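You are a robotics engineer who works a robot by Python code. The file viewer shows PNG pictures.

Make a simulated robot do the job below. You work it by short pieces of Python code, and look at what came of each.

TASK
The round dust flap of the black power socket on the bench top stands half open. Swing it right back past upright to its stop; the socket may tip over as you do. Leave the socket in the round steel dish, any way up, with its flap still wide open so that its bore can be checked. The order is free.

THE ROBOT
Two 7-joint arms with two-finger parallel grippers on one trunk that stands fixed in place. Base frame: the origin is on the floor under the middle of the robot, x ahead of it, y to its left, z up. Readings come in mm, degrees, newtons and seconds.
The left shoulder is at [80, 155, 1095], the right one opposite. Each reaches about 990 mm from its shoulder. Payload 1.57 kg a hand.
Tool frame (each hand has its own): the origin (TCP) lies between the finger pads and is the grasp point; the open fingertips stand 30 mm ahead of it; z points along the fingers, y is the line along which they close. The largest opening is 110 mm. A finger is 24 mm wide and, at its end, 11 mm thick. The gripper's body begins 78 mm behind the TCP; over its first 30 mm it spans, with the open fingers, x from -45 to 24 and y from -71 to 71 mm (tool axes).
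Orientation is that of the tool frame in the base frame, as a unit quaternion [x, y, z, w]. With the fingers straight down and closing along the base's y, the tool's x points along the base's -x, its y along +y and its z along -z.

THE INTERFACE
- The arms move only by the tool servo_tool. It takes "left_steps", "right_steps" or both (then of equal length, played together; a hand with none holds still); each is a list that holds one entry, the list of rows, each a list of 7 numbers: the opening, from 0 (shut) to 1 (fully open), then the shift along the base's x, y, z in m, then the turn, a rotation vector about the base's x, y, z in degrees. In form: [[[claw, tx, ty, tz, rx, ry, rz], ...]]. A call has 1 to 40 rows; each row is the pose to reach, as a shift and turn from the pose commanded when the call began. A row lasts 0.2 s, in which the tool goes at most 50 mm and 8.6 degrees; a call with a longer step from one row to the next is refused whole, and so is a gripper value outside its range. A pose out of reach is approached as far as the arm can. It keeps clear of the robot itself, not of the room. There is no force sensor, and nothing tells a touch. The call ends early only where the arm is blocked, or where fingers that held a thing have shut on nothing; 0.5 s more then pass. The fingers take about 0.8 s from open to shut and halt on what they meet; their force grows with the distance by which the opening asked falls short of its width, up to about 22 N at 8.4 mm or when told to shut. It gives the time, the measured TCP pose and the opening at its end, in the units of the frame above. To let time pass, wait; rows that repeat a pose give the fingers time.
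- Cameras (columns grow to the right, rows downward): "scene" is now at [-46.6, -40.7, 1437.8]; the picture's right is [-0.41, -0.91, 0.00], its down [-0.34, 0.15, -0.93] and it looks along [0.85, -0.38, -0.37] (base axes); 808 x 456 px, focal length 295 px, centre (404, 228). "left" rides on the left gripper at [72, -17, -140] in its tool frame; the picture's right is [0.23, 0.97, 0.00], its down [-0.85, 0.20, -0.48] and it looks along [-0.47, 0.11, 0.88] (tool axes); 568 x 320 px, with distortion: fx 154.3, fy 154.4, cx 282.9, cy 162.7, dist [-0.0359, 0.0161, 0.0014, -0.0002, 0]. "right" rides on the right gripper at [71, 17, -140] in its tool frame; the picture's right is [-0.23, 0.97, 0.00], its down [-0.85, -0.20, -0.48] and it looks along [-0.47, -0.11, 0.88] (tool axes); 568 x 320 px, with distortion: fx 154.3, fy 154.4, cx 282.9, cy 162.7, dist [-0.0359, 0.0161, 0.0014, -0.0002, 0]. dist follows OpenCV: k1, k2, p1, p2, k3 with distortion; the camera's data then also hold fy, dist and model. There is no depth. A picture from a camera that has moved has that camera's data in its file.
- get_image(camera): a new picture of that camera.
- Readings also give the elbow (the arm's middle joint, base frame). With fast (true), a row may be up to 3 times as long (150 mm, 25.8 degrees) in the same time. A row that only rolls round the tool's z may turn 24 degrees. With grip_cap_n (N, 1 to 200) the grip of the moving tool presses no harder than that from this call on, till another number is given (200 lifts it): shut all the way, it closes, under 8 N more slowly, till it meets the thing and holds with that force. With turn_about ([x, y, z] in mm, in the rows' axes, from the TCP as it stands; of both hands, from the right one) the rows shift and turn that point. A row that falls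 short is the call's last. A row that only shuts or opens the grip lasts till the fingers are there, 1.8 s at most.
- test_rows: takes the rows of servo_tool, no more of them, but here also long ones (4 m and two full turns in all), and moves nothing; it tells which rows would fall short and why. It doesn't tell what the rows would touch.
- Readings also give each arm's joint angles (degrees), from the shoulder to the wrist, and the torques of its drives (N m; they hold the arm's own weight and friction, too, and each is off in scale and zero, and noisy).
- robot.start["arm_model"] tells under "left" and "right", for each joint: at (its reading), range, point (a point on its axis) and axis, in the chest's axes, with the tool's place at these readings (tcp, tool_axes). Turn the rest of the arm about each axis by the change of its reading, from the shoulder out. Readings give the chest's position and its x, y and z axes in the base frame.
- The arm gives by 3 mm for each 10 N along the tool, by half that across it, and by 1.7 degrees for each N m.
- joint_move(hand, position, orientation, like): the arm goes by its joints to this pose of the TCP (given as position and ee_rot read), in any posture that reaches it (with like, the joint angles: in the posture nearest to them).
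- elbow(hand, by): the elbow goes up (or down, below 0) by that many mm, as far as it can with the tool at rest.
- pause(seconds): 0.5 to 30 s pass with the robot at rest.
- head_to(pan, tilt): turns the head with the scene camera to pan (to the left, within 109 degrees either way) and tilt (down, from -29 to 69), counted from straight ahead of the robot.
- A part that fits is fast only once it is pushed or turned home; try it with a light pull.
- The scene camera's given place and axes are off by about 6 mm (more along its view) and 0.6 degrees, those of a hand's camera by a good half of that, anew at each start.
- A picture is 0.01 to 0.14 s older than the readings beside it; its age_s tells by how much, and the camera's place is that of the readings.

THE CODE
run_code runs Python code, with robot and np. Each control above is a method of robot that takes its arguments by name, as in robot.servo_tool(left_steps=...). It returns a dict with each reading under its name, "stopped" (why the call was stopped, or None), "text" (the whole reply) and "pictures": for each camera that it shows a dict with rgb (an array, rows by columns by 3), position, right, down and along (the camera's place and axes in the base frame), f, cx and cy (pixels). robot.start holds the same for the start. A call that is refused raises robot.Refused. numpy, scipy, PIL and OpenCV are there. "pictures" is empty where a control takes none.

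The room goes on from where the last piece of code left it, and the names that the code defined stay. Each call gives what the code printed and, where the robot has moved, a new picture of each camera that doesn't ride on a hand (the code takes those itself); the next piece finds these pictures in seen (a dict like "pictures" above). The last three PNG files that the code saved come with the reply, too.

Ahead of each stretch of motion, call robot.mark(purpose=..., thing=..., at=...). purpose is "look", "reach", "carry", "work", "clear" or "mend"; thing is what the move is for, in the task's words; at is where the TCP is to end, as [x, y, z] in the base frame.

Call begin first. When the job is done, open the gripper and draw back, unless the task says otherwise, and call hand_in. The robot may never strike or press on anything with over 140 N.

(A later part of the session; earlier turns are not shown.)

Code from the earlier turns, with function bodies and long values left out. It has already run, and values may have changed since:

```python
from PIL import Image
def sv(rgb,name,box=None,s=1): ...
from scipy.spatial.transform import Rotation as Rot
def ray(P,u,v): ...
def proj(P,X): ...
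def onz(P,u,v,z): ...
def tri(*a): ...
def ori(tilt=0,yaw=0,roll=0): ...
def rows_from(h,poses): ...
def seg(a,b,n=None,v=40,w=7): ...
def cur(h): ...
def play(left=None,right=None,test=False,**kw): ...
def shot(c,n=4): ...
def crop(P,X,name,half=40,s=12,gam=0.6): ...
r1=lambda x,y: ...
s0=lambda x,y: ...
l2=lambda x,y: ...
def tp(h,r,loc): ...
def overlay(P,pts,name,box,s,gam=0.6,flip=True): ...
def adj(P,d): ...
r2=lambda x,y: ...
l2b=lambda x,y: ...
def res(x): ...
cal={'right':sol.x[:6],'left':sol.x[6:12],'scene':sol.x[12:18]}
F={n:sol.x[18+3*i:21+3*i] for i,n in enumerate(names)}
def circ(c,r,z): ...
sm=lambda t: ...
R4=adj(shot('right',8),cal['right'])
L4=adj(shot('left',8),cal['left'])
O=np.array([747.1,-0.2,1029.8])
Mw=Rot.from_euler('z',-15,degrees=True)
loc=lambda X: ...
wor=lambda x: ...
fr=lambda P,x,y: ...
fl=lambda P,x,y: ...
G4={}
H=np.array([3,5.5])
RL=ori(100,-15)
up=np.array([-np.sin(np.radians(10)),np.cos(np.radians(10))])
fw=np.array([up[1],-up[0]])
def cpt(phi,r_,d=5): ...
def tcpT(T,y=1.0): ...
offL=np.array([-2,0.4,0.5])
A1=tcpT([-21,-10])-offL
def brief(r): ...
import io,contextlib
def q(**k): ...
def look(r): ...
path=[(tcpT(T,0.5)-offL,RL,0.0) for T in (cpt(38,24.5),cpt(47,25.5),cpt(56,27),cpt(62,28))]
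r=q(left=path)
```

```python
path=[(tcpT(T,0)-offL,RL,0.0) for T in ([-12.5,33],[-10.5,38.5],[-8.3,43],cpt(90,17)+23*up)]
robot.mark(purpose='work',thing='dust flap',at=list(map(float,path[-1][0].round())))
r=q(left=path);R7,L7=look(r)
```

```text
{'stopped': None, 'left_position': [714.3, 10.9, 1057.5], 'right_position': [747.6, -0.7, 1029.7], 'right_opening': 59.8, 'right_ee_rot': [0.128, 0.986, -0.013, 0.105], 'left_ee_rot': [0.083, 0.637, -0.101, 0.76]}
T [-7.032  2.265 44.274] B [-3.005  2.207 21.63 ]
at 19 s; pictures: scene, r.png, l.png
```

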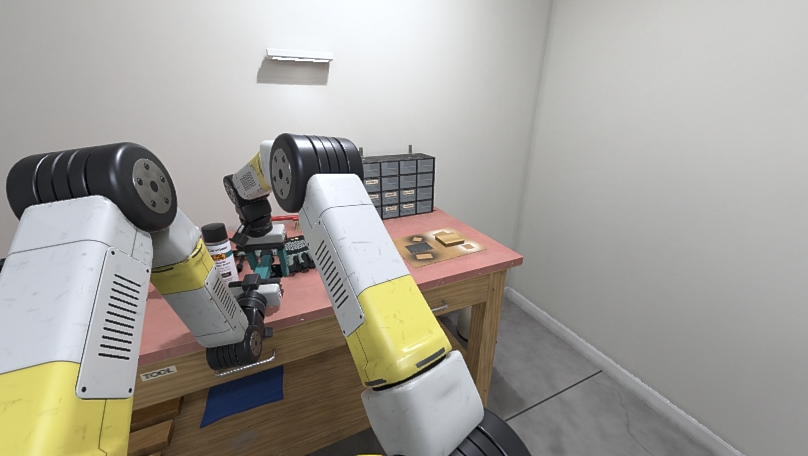

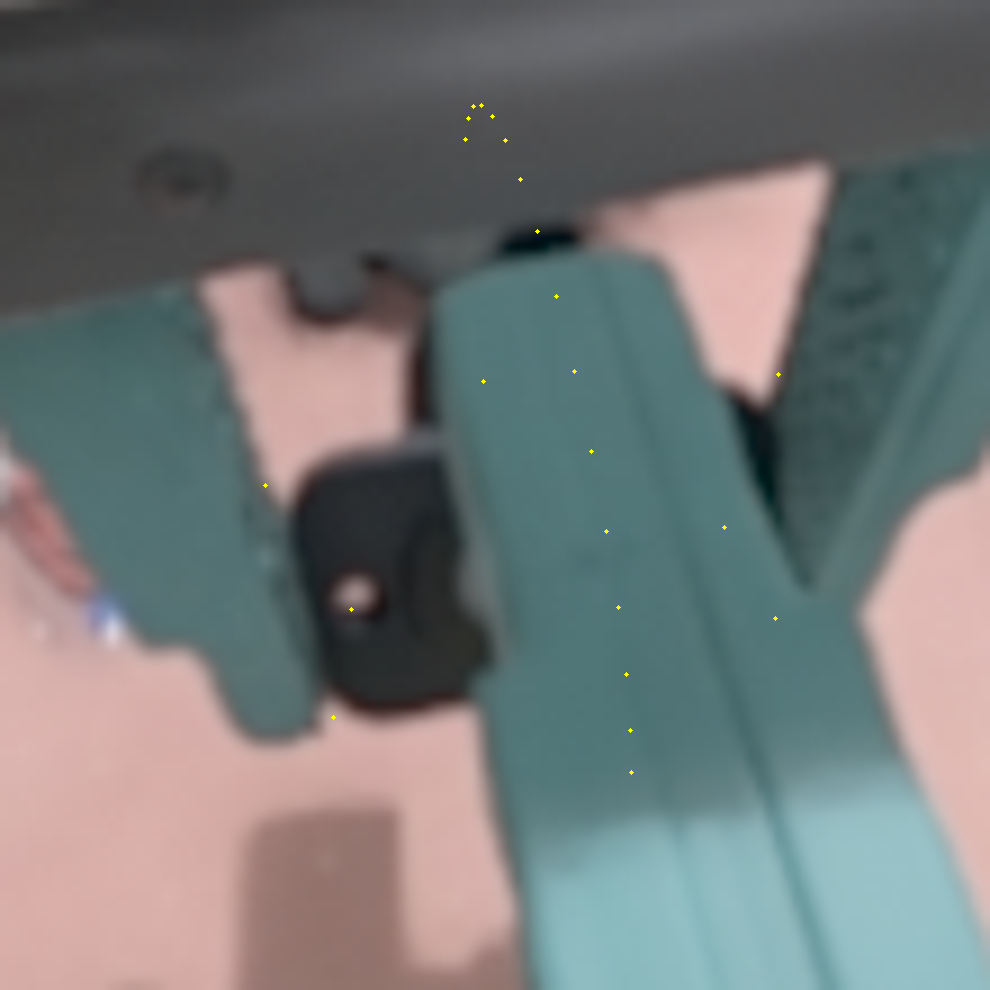

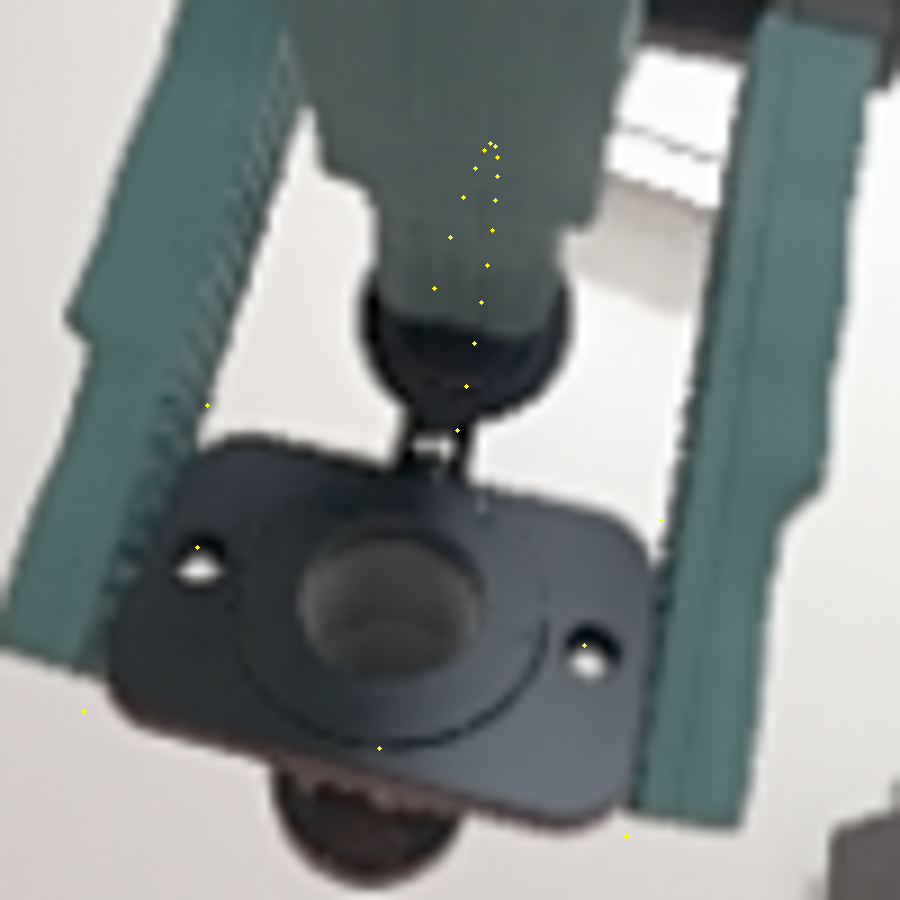

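```python
T0=cpt(90,17)+23*up
path=[(tcpT(T0+[d,0],0)-offL,RL,0.0) for d in (1.7,3.4)]
robot.mark(purpose='work',thing='dust flap',at=list(map(float,path[-1][0].round())))
r=q(left=path);R8,L8=look(r)
```

```text
{'stopped': None, 'left_position': [717.2, 8.4, 1059.3], 'right_position': [749.2, -1.2, 1030.4], 'right_opening': 59.9, 'right_ee_rot': [0.132, 0.986, -0.014, 0.102], 'left_ee_rot': [0.084, 0.637, -0.101, 0.76]}
T [-3.58   0.54  46.069] B [ 0.442  0.511 23.423]
at 20 s; pictures: scene, r.png, l.png
```

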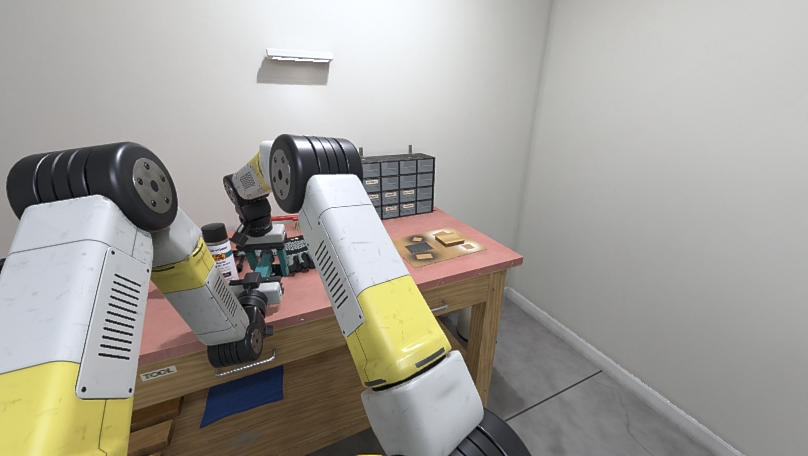

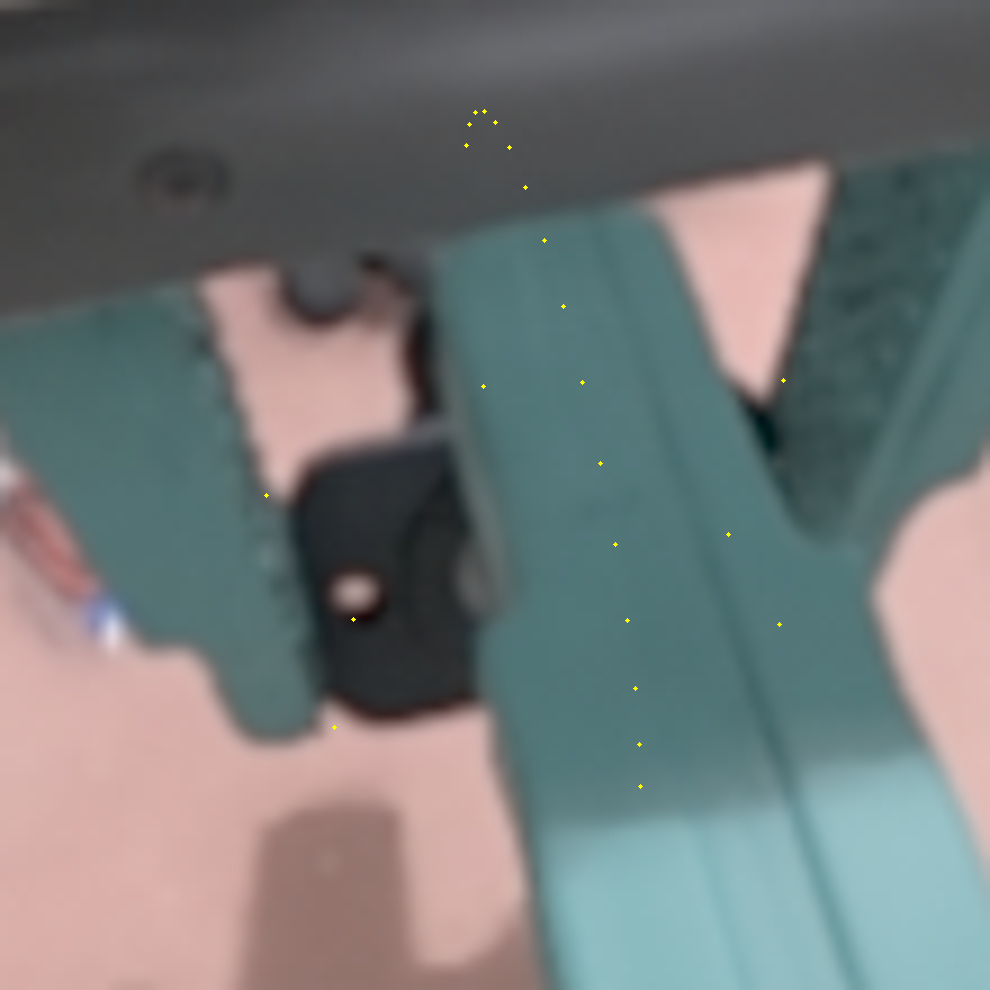

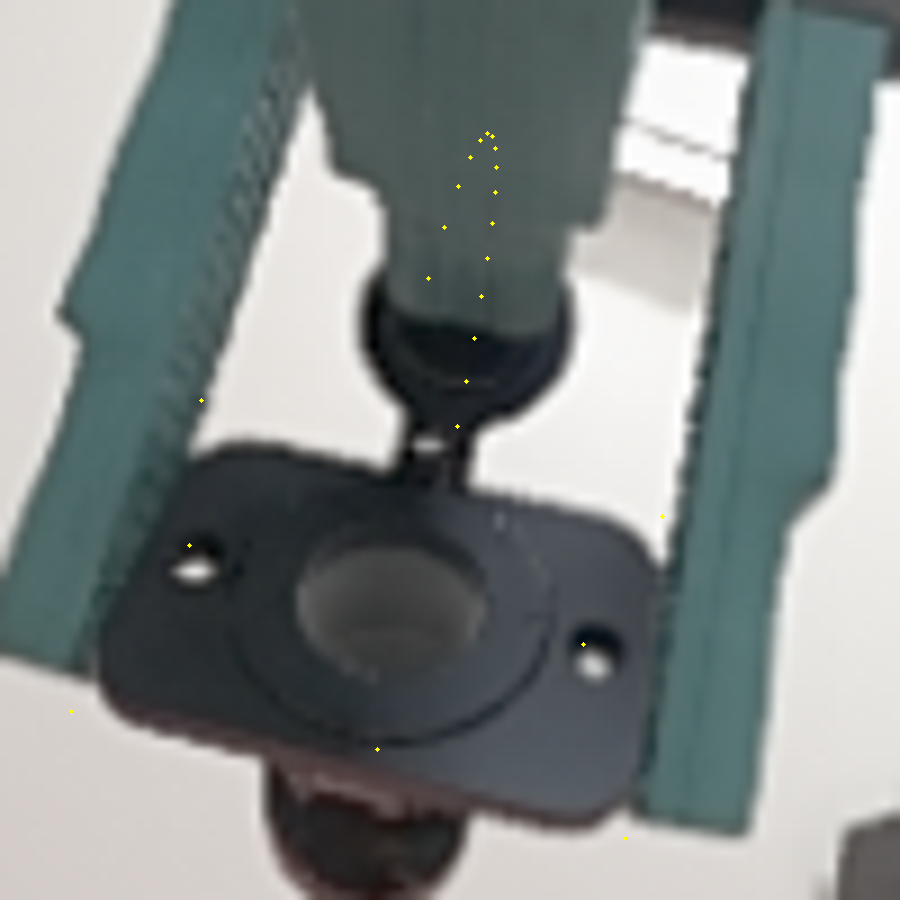

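```python
p0,Ra,_=cur('left');E=np.array([610,110,1030.]);RE=ori(90,-25)
C=p0-Mw.apply([85,0,8]);rv=(RE*Ra.inv()).as_rotvec();n=8;path=[]
for i in range(1,n+1):
    s=sm(i/n);b=sm((i-2)/(n-2))
    path.append(((1-s)**2*p0+2*s*(1-s)*C+s*s*E,Rot.from_rotvec(rv*b)*Ra,max(0,(i-4)/(n-4))))
robot.mark(purpose='clear',thing='dust flap',at=[610,110,1030])
r=q(left=path);R9,L9=look(r)
u,v=proj(L9,wor([0,0,5]))[0].astype(int);bx=(u-30,v-32,u+30,v+32);print(bx);overlay(L9,[],'l.png',bx,15)
```

```text
{'stopped': None, 'left_position': [608.8, 111.0, 1032.1], 'right_position': [749.0, 1.4, 1030.8], 'right_opening': 59.9, 'right_ee_rot': [0.132, 0.986, -0.014, 0.103], 'left_ee_rot': [0.153, 0.69, -0.155, 0.69]}
T [-132.84    66.355   13.818] B [-132.838   66.29    -9.181]
(np.int64(230), np.int64(85), np.int64(290), np.int64(149))
at 22 s; pictures: scene, r.png, l.png
```

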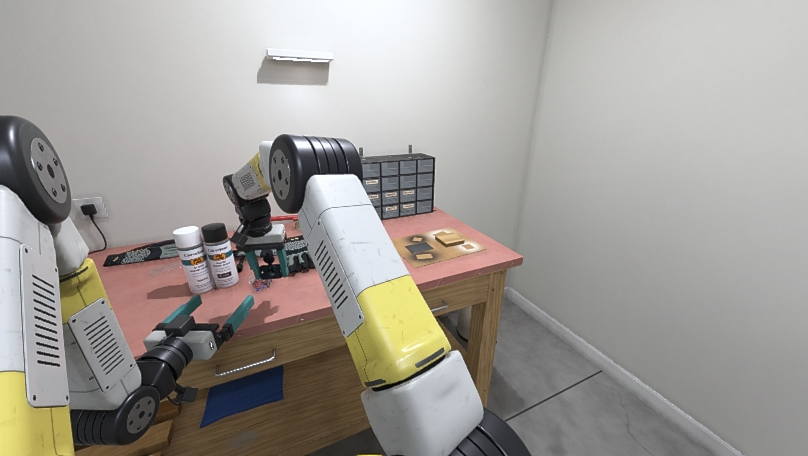

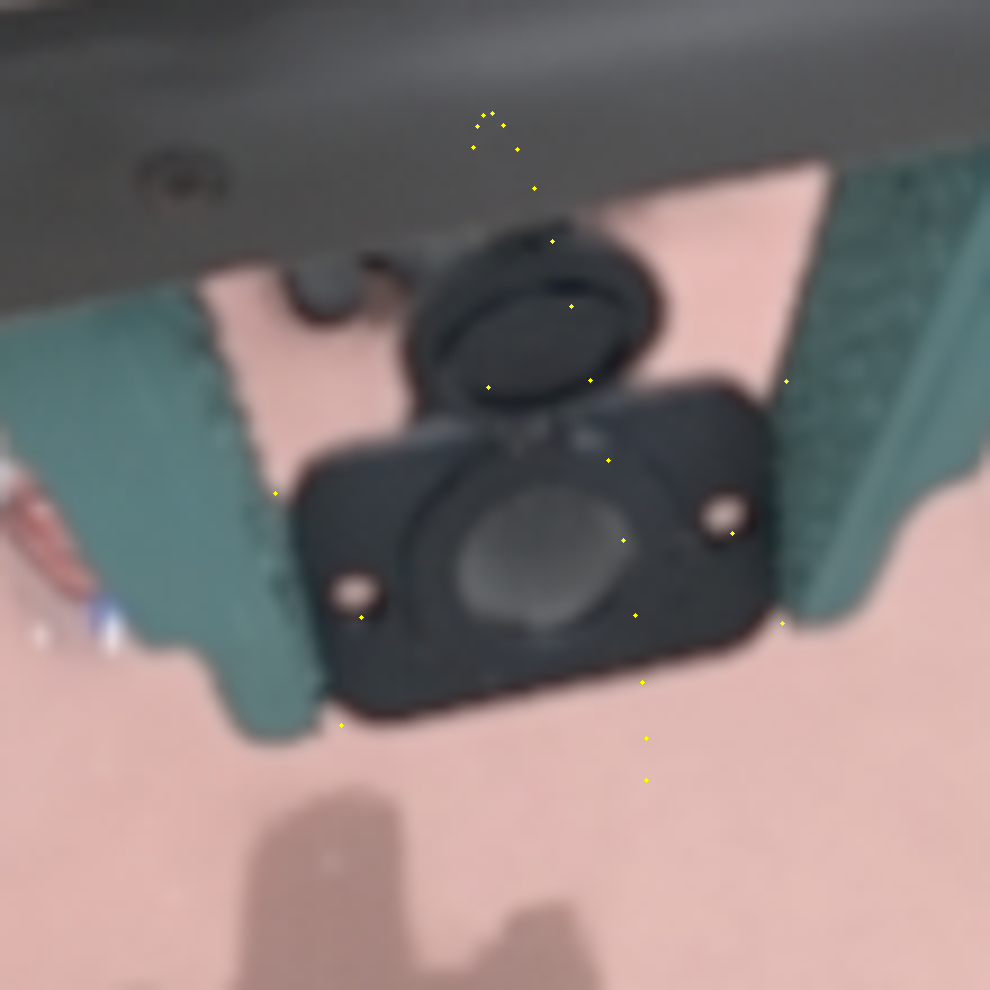

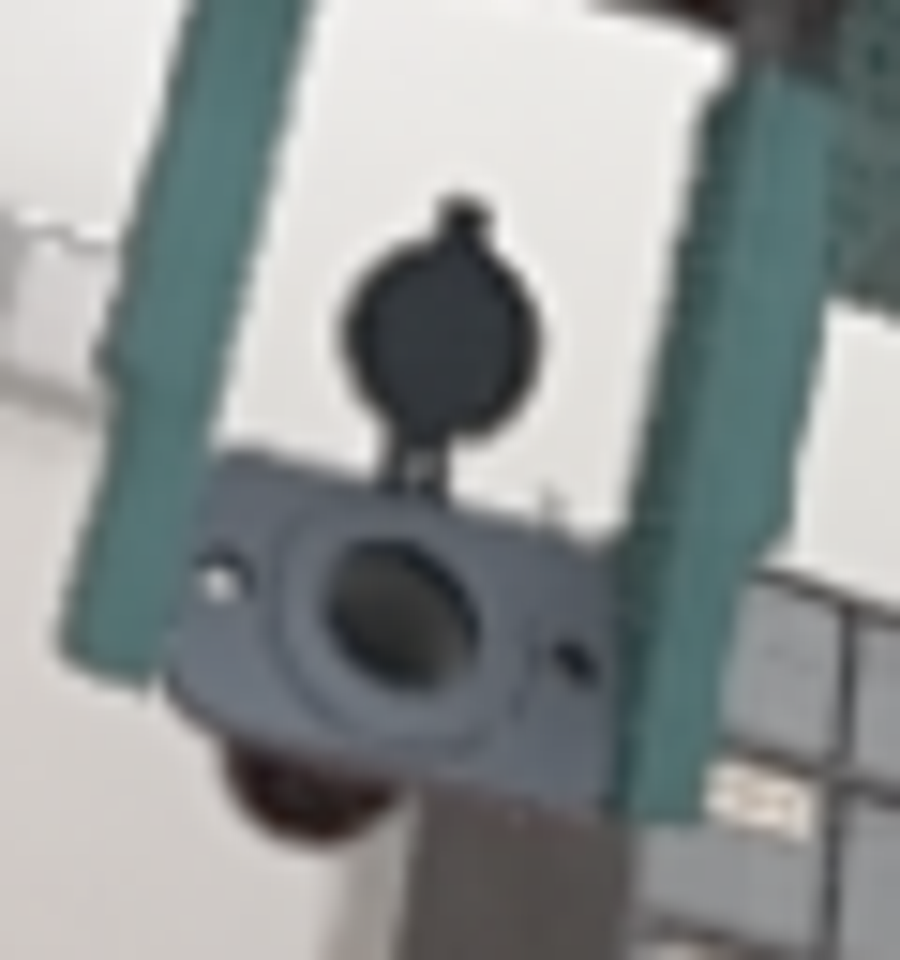

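```python
r9=r
f9=lambda x,y:(R9,340-x/9,215-y/9);g9=lambda x,y:(L9,290-x/15,149-y/15)
Rt9=Rot.from_quat(r9['right_ee_rot']);Pt9=np.array(r9['right_position'])
G9={}
for n,a,b in [('holeL',(354,596),(222,570)),('holeR',(724,519),(574,655)),('flapc',(535,325),(441,338)),('TL',(275,465),(205,440)),('TR',(772,365),(645,550)),('BL',(335,733),(145,715)),('BR',(790,632),(620,820)),('tab',(535,205),(467,193))]:
    X,e=tri(f9(*a),g9(*b));G9[n]=X;print(n,loc(X),e)
def lean(G):
    d=loc((G['TL']+G['TR'])/2)-loc((G['BL']+G['BR'])/2);return np.degrees(np.arctan2(d[0],d[2])),np.linalg.norm(d)
print(lean(G4),lean(G9),lean({k:O+Mw.apply(Rot.from_euler('z',-12.3,degrees=True).apply(F[k])) for k in F}))
# barrel end: turn about the hole line to match the left picture
c4=(G4['holeL']+G4['holeR'])/2;c9=(G9['holeL']+G9['holeR'])/2
for a in (0,5,8,11,14):
    X=c9+Rot.from_rotvec(Mw.apply([0,1,0])*a,degrees=True).apply(G4['barrelend']-c4);u,v=proj(L9,X)[0];print(a,(290-u)*15,(149-v)*15)
```

```text
holeL [  5.141  26.017 -12.8  ] [0.4, 0.4]
holeR [  4.064 -20.962 -11.9  ] [1.3, 1.3]
flapc [ 5.737  2.158 25.3  ] [0.3, 0.3]
TL [12.382 31.063  4.8  ] [0.9, 0.9]
TR [ 11.418 -29.862   5.4  ] [2.8, 2.8]
BL [ -0.355  32.62  -33.4  ] [0.1, 0.1]
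BR [ -1.776 -28.532 -31.1  ] [0.4, 0.4]
tab [ 0.434  3.015 45.   ] [0.0, 0.0]
(np.float64(9.824123446107555), np.float64(40.24531028579589)) (np.float64(19.143536550604495), np.float64(39.562703396001766)) (np.float64(9.920472043463255), np.float64(39.07909043974375))
0 309.26049184297426 696.4945630345343
5 306.1378695738878 720.5602138773777
8 304.5389853767949 734.8055893794414
11 303.1534731735829 748.86787438057
14 301.9871876834034 762.7155719050835
at 22 s; pictures: none, as the robot has not moved
```

```python
bt=Rt9.inv().apply((G9['BL']+G9['BR'])/2-Pt9);RP=ori(2,-15);print(bt,RP.apply(bt))
Dc=np.array([760.7,-226.2,912.0])
PL=Dc+Mw.apply([-15,0,0]);PL[2]=Dc[2]-RP.apply(bt)[2];print(PL)
p0,Ra,_=cur('right');E=PL+[0,0,18];C1=p0+[0,-130,0];C2=np.array([E[0],E[1],1045]);rv=(RP*Ra.inv()).as_rotvec();n=11;path=[]
for i in range(1,n+1):
    s=sm(i/n);path.append(((1-s)**3*p0+3*s*(1-s)**2*C1+3*s*s*(1-s)*C2+s**3*E,Rot.from_rotvec(rv*sm(i/8))*Ra,0.0))
print(np.array([p[0] for p in path]))
robot.mark(purpose='carry',thing='black power socket',at=list(map(float,PL.round())))
r=q(right=path)
R10=adj(shot('right',6),cal['right']);L10=adj(shot('left',6),cal['left'])
pts=circ(Dc,74,941)+circ(Dc,63,912)
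overlay(R10,pts,'r.png',(190,60,380,215),6)
u,v=proj(L10,Dc+[0,0,30])[0].astype(int);overlay(L10,pts,'l.png',(u-60,v-40,u+60,v+50),9)
```

```text
[ 9.306  0.01  32.018] [ -7.902   2.127 -32.323]
[ 746.211 -222.318  944.323]
[[ 749.972  -19.338 1030.1  ]
 [ 749.837  -46.884 1030.483]
 [ 749.536  -79.292 1030.973]
 [ 749.056 -113.164 1030.88 ]
 [ 748.439 -145.324 1029.087]
 [ 747.772 -173.137 1024.381]
 [ 747.155 -194.815 1015.921]
 [ 746.675 -209.65  1003.721]
 [ 746.374 -218.096  988.972]
 [ 746.239 -221.623  974.08 ]
 [ 746.211 -222.318  962.323]]
{'stopped': None, 'left_position': [609.2, 111.4, 1030.8], 'right_position': [744.9, -222.4, 962.7], 'right_opening': 59.9, 'right_ee_rot': [0.131, 0.991, -0.005, 0.018], 'left_ee_rot': [0.153, 0.69, -0.156, 0.69]}
at 24 s; pictures: scene, r.png, l.png
```

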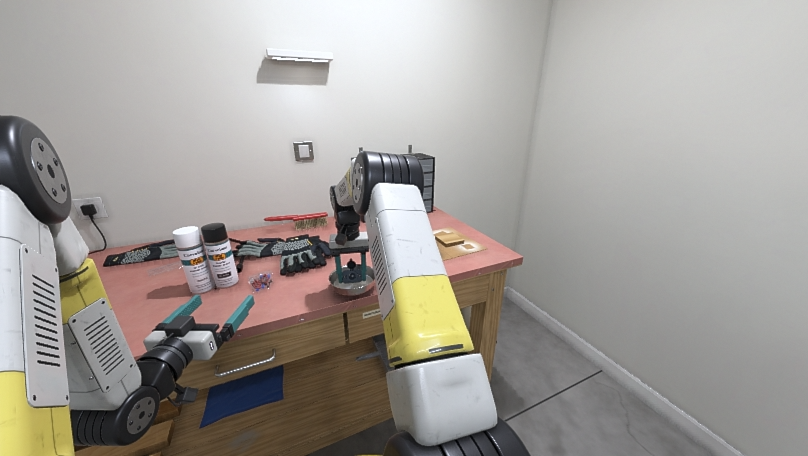

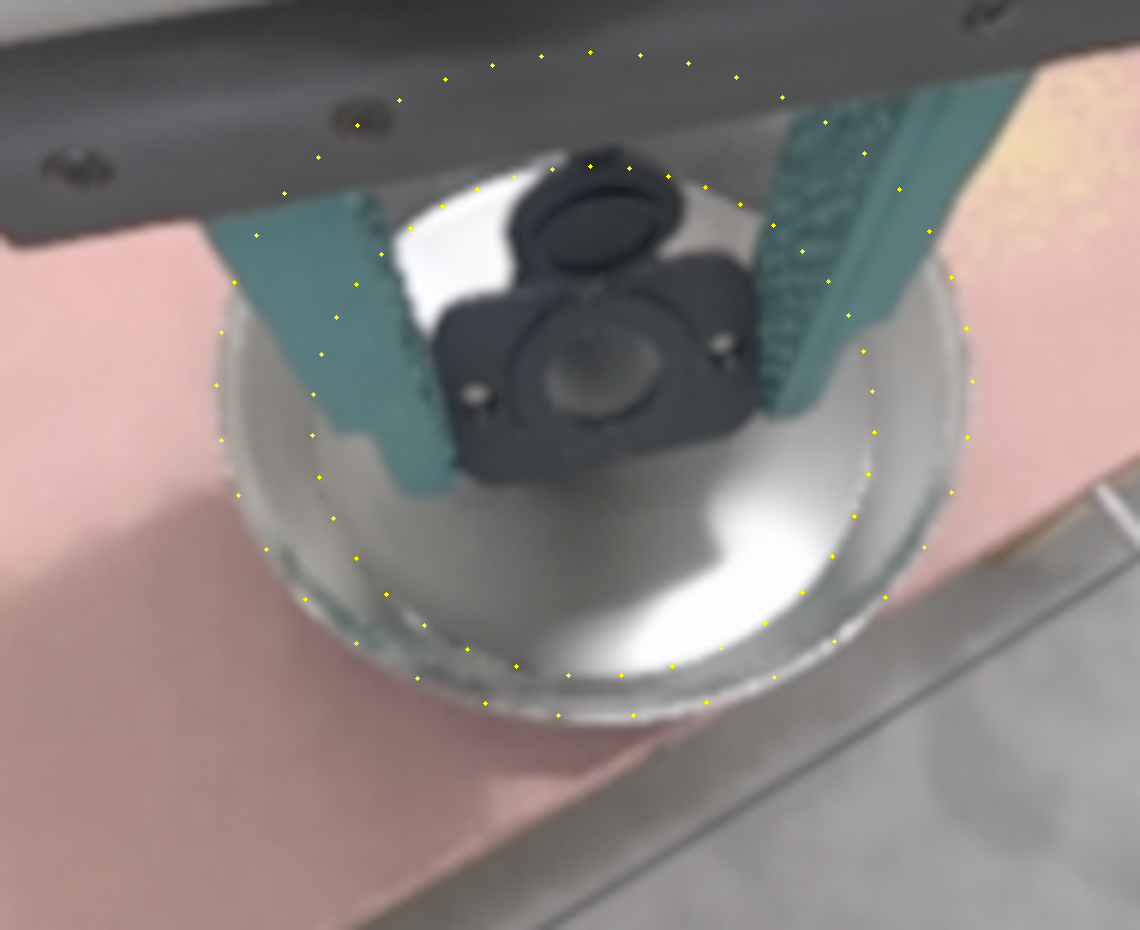

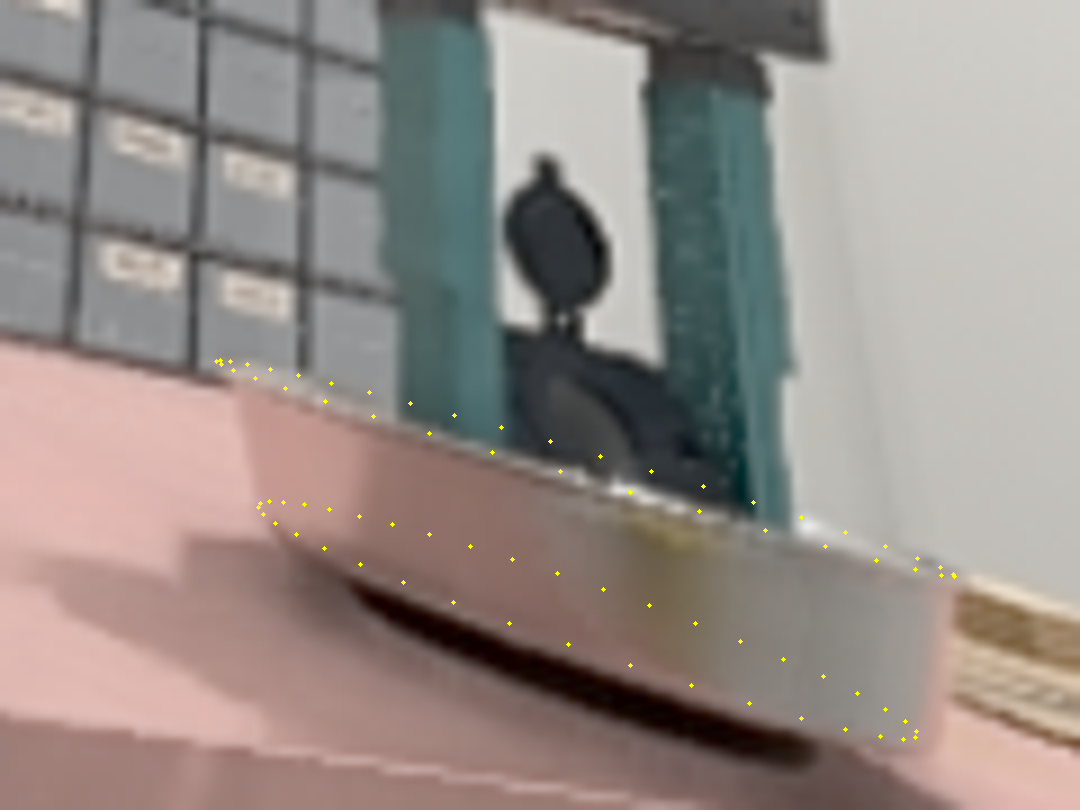

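```python
p0,Ra,_=cur('right')
r=q(right=[(p0-[0,0,d],Ra,0.0) for d in (8,14,17.5,19.2)])
p0,Ra,_=cur('right')
robot.mark(purpose='clear',thing='black power socket',at=[700,-230,1090])
r=q(right=[(p0,Ra,0.70)])
R11=adj(shot('right',6),cal['right']);L11=adj(shot('left',6),cal['left'])
overlay(R11,[],'r.png',(190,60,380,215),6)
overlay(L11,[],'l.png',(u-60,v-40,u+60,v+50),9)
```

```text
{'stopped': None, 'left_position': [609.1, 111.5, 1030.9], 'right_position': [745.5, -221.5, 948.9], 'right_opening': 59.9, 'right_ee_rot': [0.131, 0.991, -0.002, 0.022], 'left_ee_rot': [0.153, 0.69, -0.155, 0.69]}
{'stopped': None, 'left_position': [609.3, 111.4, 1030.7], 'right_position': [744.2, -221.3, 945.2], 'right_opening': 76.8, 'right_ee_rot': [0.131, 0.991, -0.001, 0.017], 'left_ee_rot': [0.152, 0.69, -0.155, 0.69]}
at 26 s; pictures: scene, r.png, l.png
```

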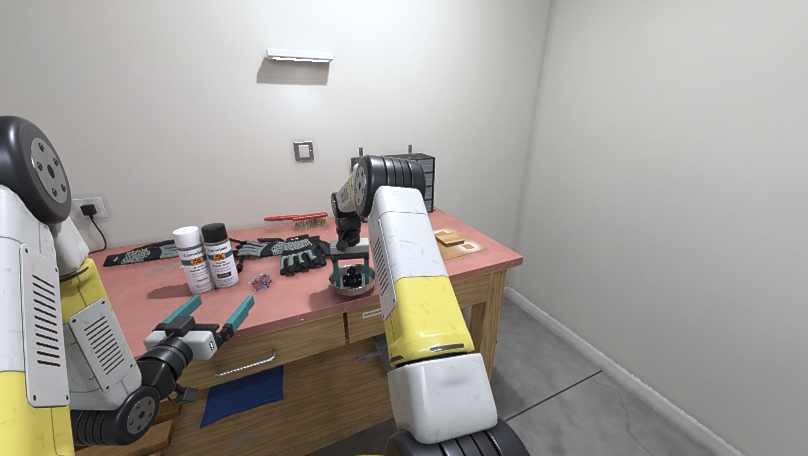

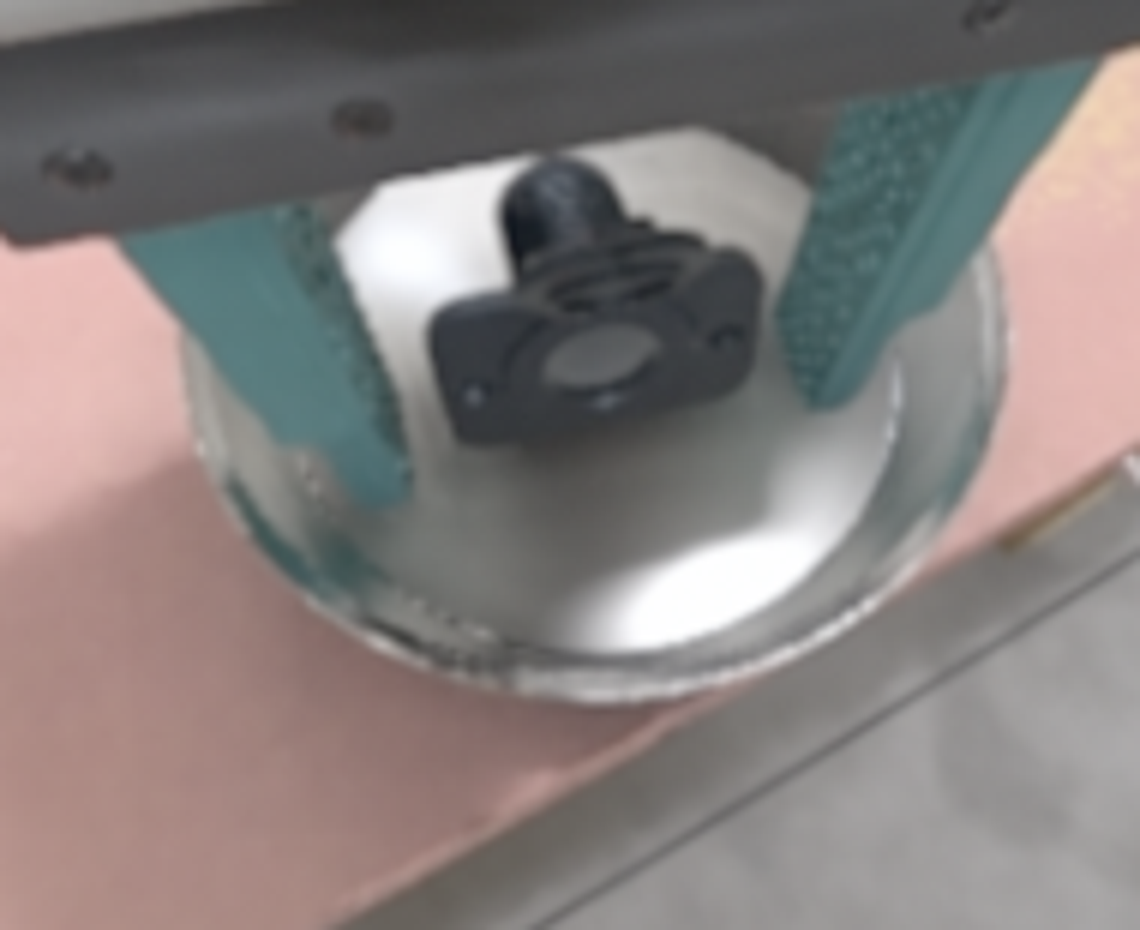

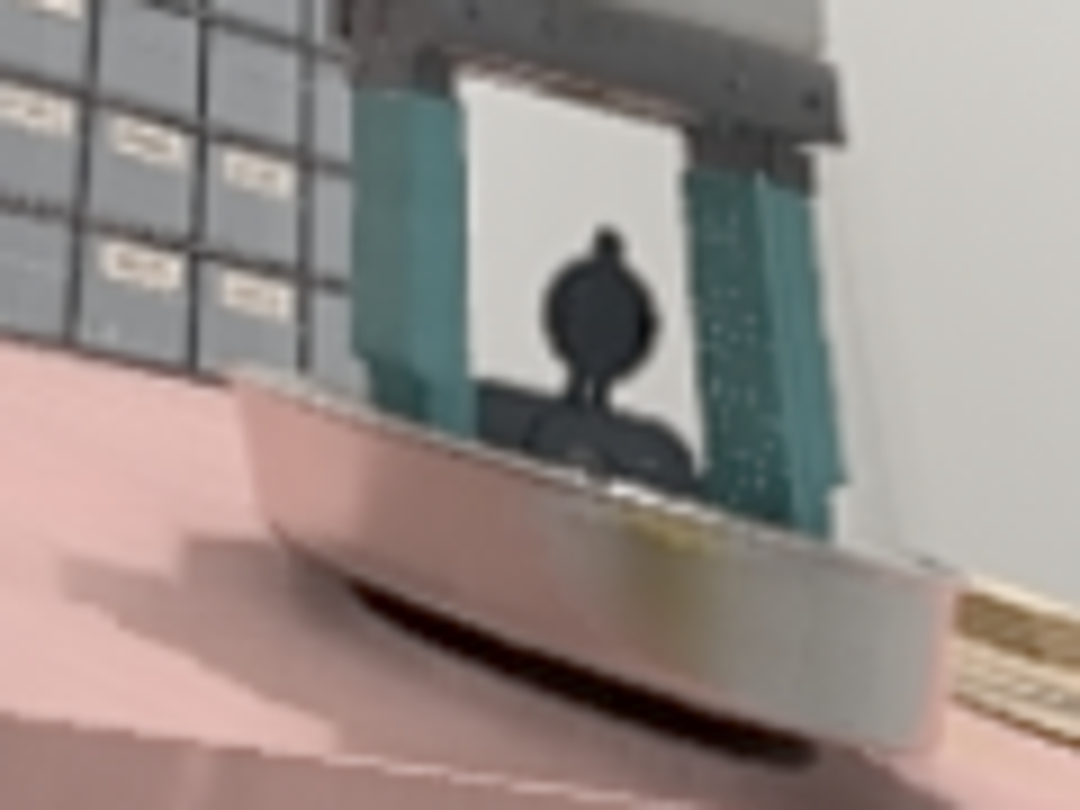

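```python
R11=adj(shot('right',12),cal['right']);L11=adj(shot('left',12),cal['left'])
uu,vv=u,v
f11=lambda x,y:(R11,380-x/6,215-y/6);g11=lambda x,y:(L11,uu+60-x/9,vv+50-y/9)
f10=lambda x,y:(R10,380-x/6,215-y/6);g10=lambda x,y:(L10,uu+60-x/9,vv+50-y/9)
for n,a,b in [('tab',(622,220),(607,226)),('flapc',(608,266),(600,315)),('TR',(765,245),(690,432))]:
    X,e=tri(f11(*a),g11(*b));print(n,loc(X),e)
print('before')
for n,a,b in [('tab',(597,137),(543,153)),('flapc',(597,217),(557,247)),('TR',(755,243),(672,372))]:
    X,e=tri(f10(*a),g10(*b));print(n,loc(X),e)
overlay(R11,[],'r.png',(240,130,320,200),14,0.5)
overlay(R10,[],'r10.png',(240,130,320,200),14,0.5)
bxL=(uu-30,vv-10,uu+15,vv+38);print(bxL)
overlay(L11,[],'a.png',bxL,16,0.5);overlay(L10,[],'b.png',bxL,16,0.5)
Image.fromarray(np.hstack([np.array(Image.open('b.png')),np.array(Image.open('a.png'))])).save('l.png')
import os;os.remove('a.png');os.remove('b.png')
```

```text
tab [  43.407 -212.61   -37.8  ] [1.0, 1.0]
flapc [  49.211 -213.022  -56.9  ] [1.6, 1.6]
TR [  59.611 -242.95   -76.5  ] [1.9, 1.9]
before
tab [  60.721 -212.319  -23.   ] [0.5, 0.5]
flapc [  61.889 -213.973  -43.7  ] [0.9, 0.9]
TR [  64.631 -244.297  -64.7  ] [1.9, 1.9]
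(np.int64(155), np.int64(35), np.int64(200), np.int64(83))
at 26 s; pictures: r.png, r10.png, l.png
```

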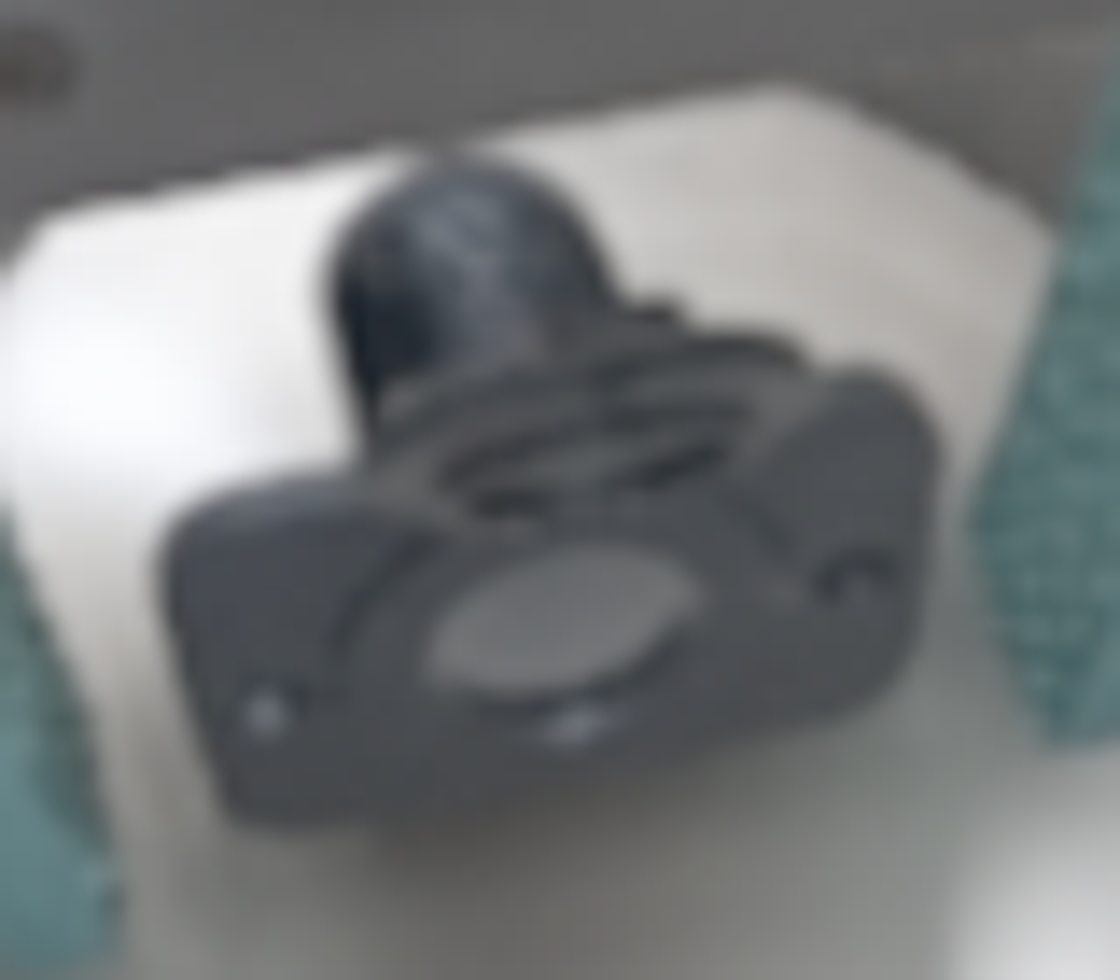

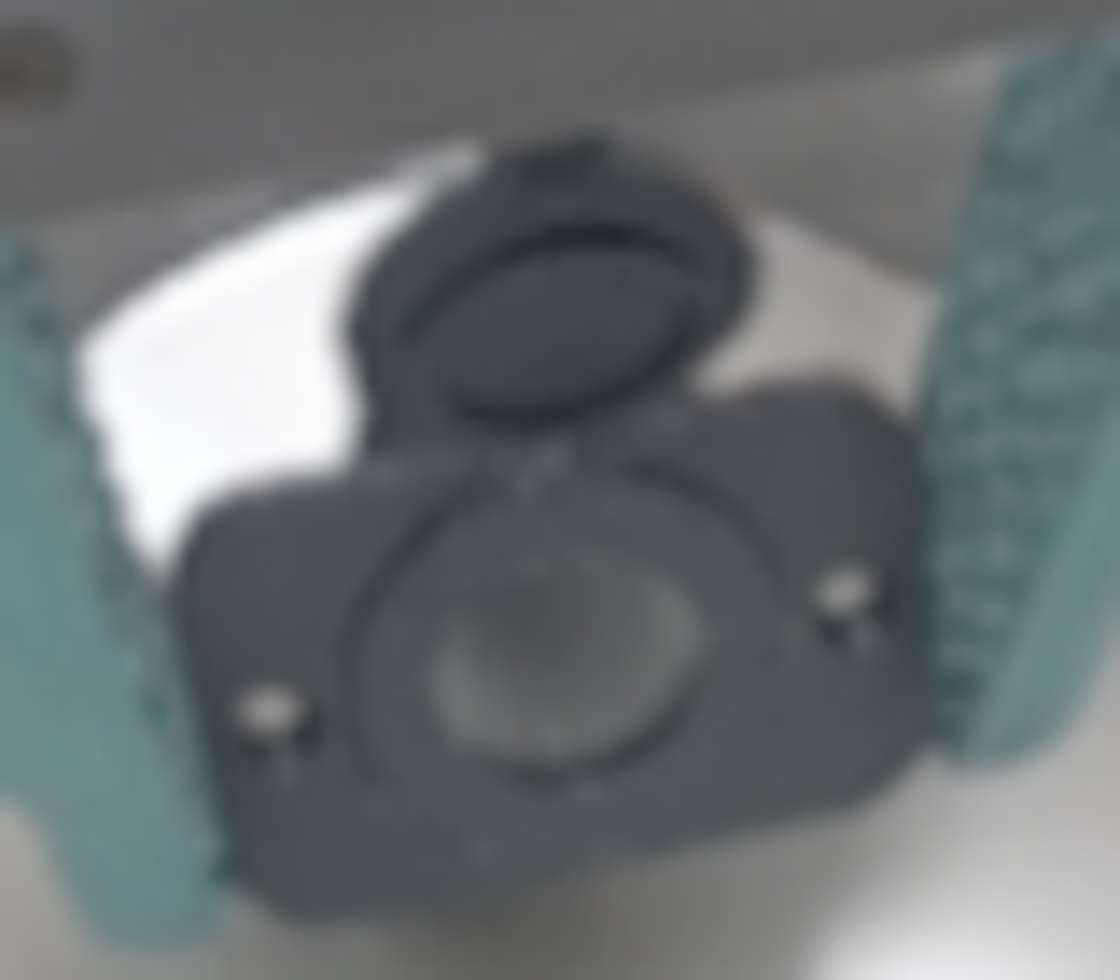

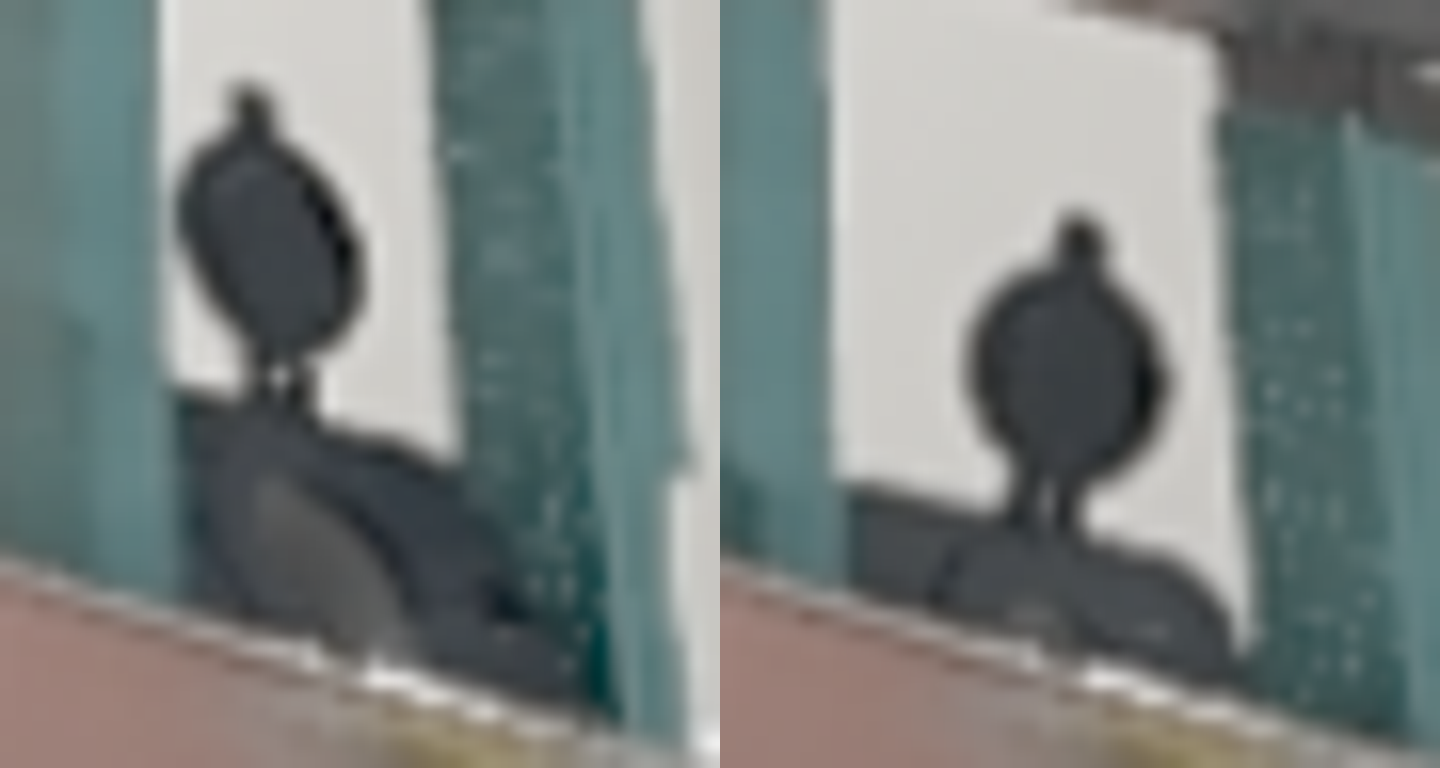

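```python
p0,Ra,g0=cur('right');E=p0+Mw.apply([-55,0,0])+[0,0,165];C=p0+[0,0,110];n=7;path=[]
for i in range(1,n+1):
    s=sm(i/n);path.append(((1-s)**2*p0+2*s*(1-s)*C+s*s*E,Ra,g0+(1-g0)*min(1,max(0,(i-2)/3))))
robot.mark(purpose='clear',thing='black power socket',at=list(map(float,E.round())))
r=q(right=path)
R12=adj(shot('right',8),cal['right']);L12=adj(shot('left',8),cal['left']);S12=shot('scene',6)
overlay(L12,[],'l.png',(uu-60,vv-40,uu+60,vv+50),9)
a,b=proj(R12,Dc)[0].astype(int);overlay(R12,circ(Dc,74,941),'r.png',(a-55,b-45,a+55,b+45),9)
overlay(S12,[],'s.png',(160,215,400,320),5,0.8,flip=False)
```

```text
{'stopped': None, 'left_position': [609.4, 111.4, 1030.7], 'right_position': [692.5, -208.6, 1107.9], 'right_opening': 109.8, 'right_ee_rot': [0.13, 0.991, 0.0, 0.019], 'left_ee_rot': [0.153, 0.69, -0.155, 0.69]}
at 28 s; pictures: scene, l.png, r.png, s.png
```

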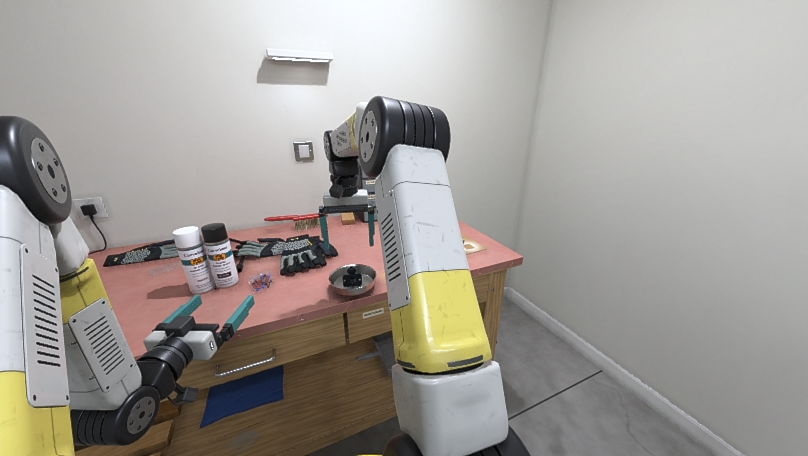

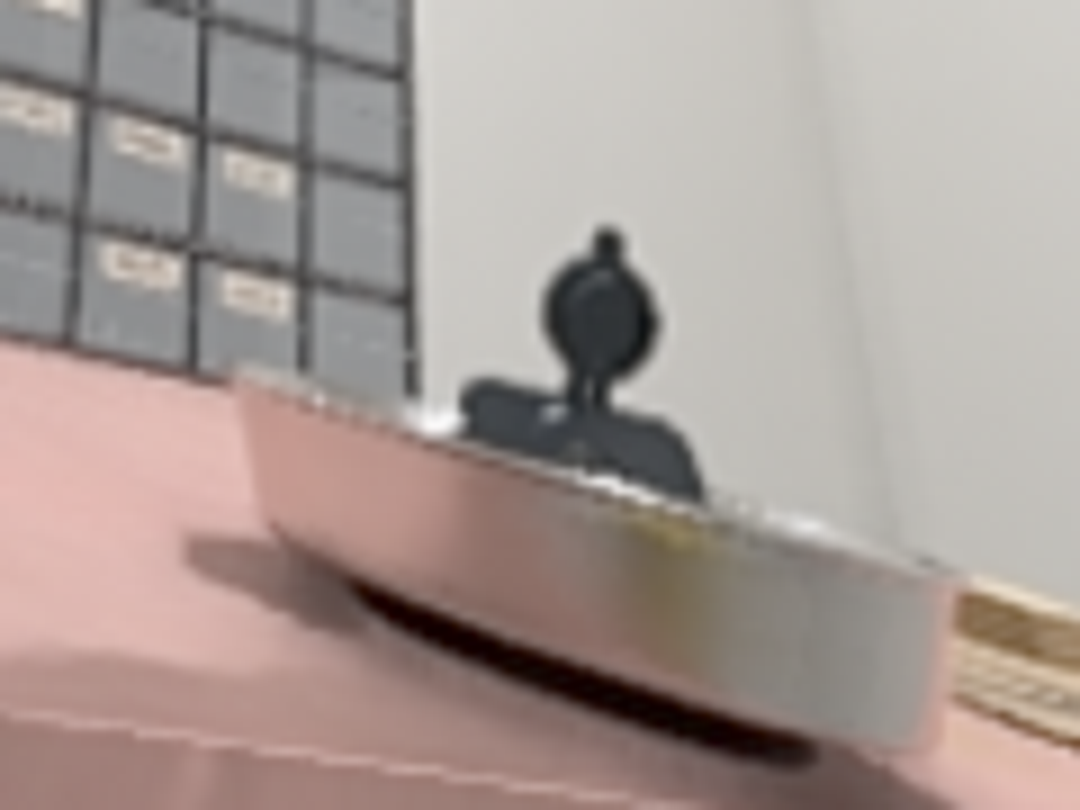

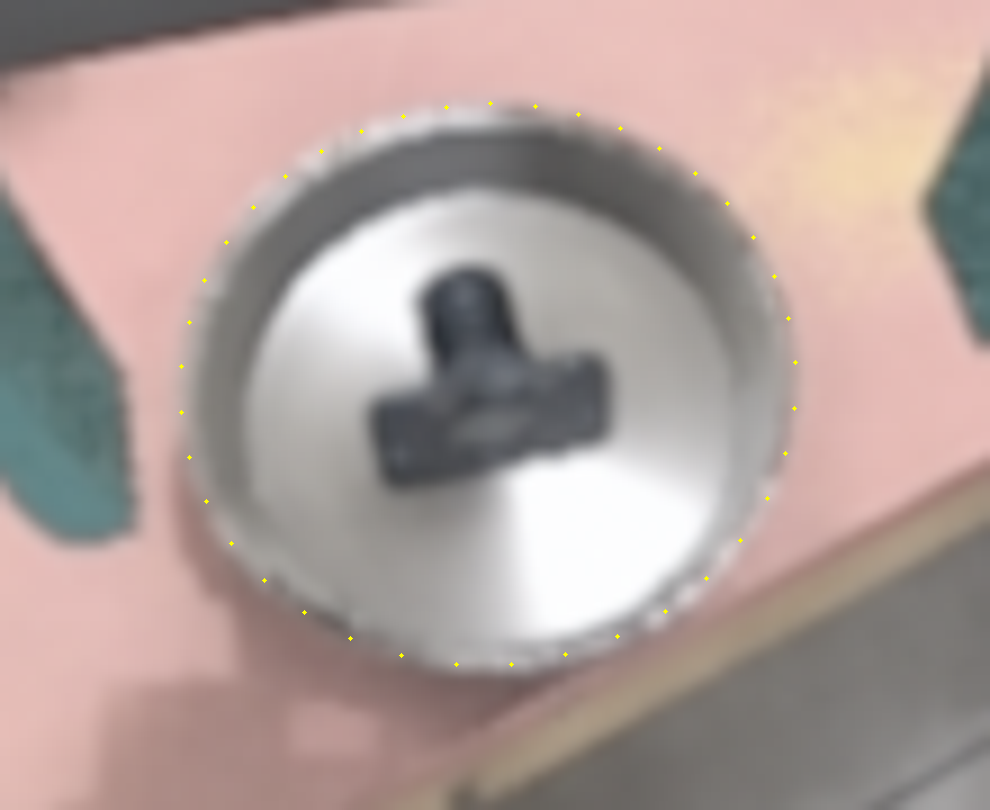

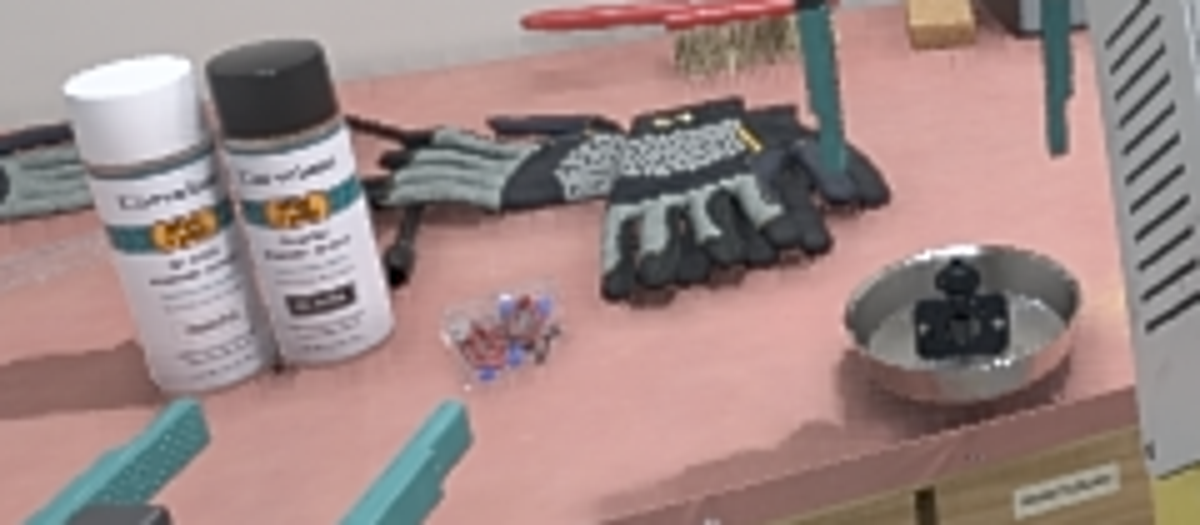

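Request:
hand_in()

```text
Handed in.
```

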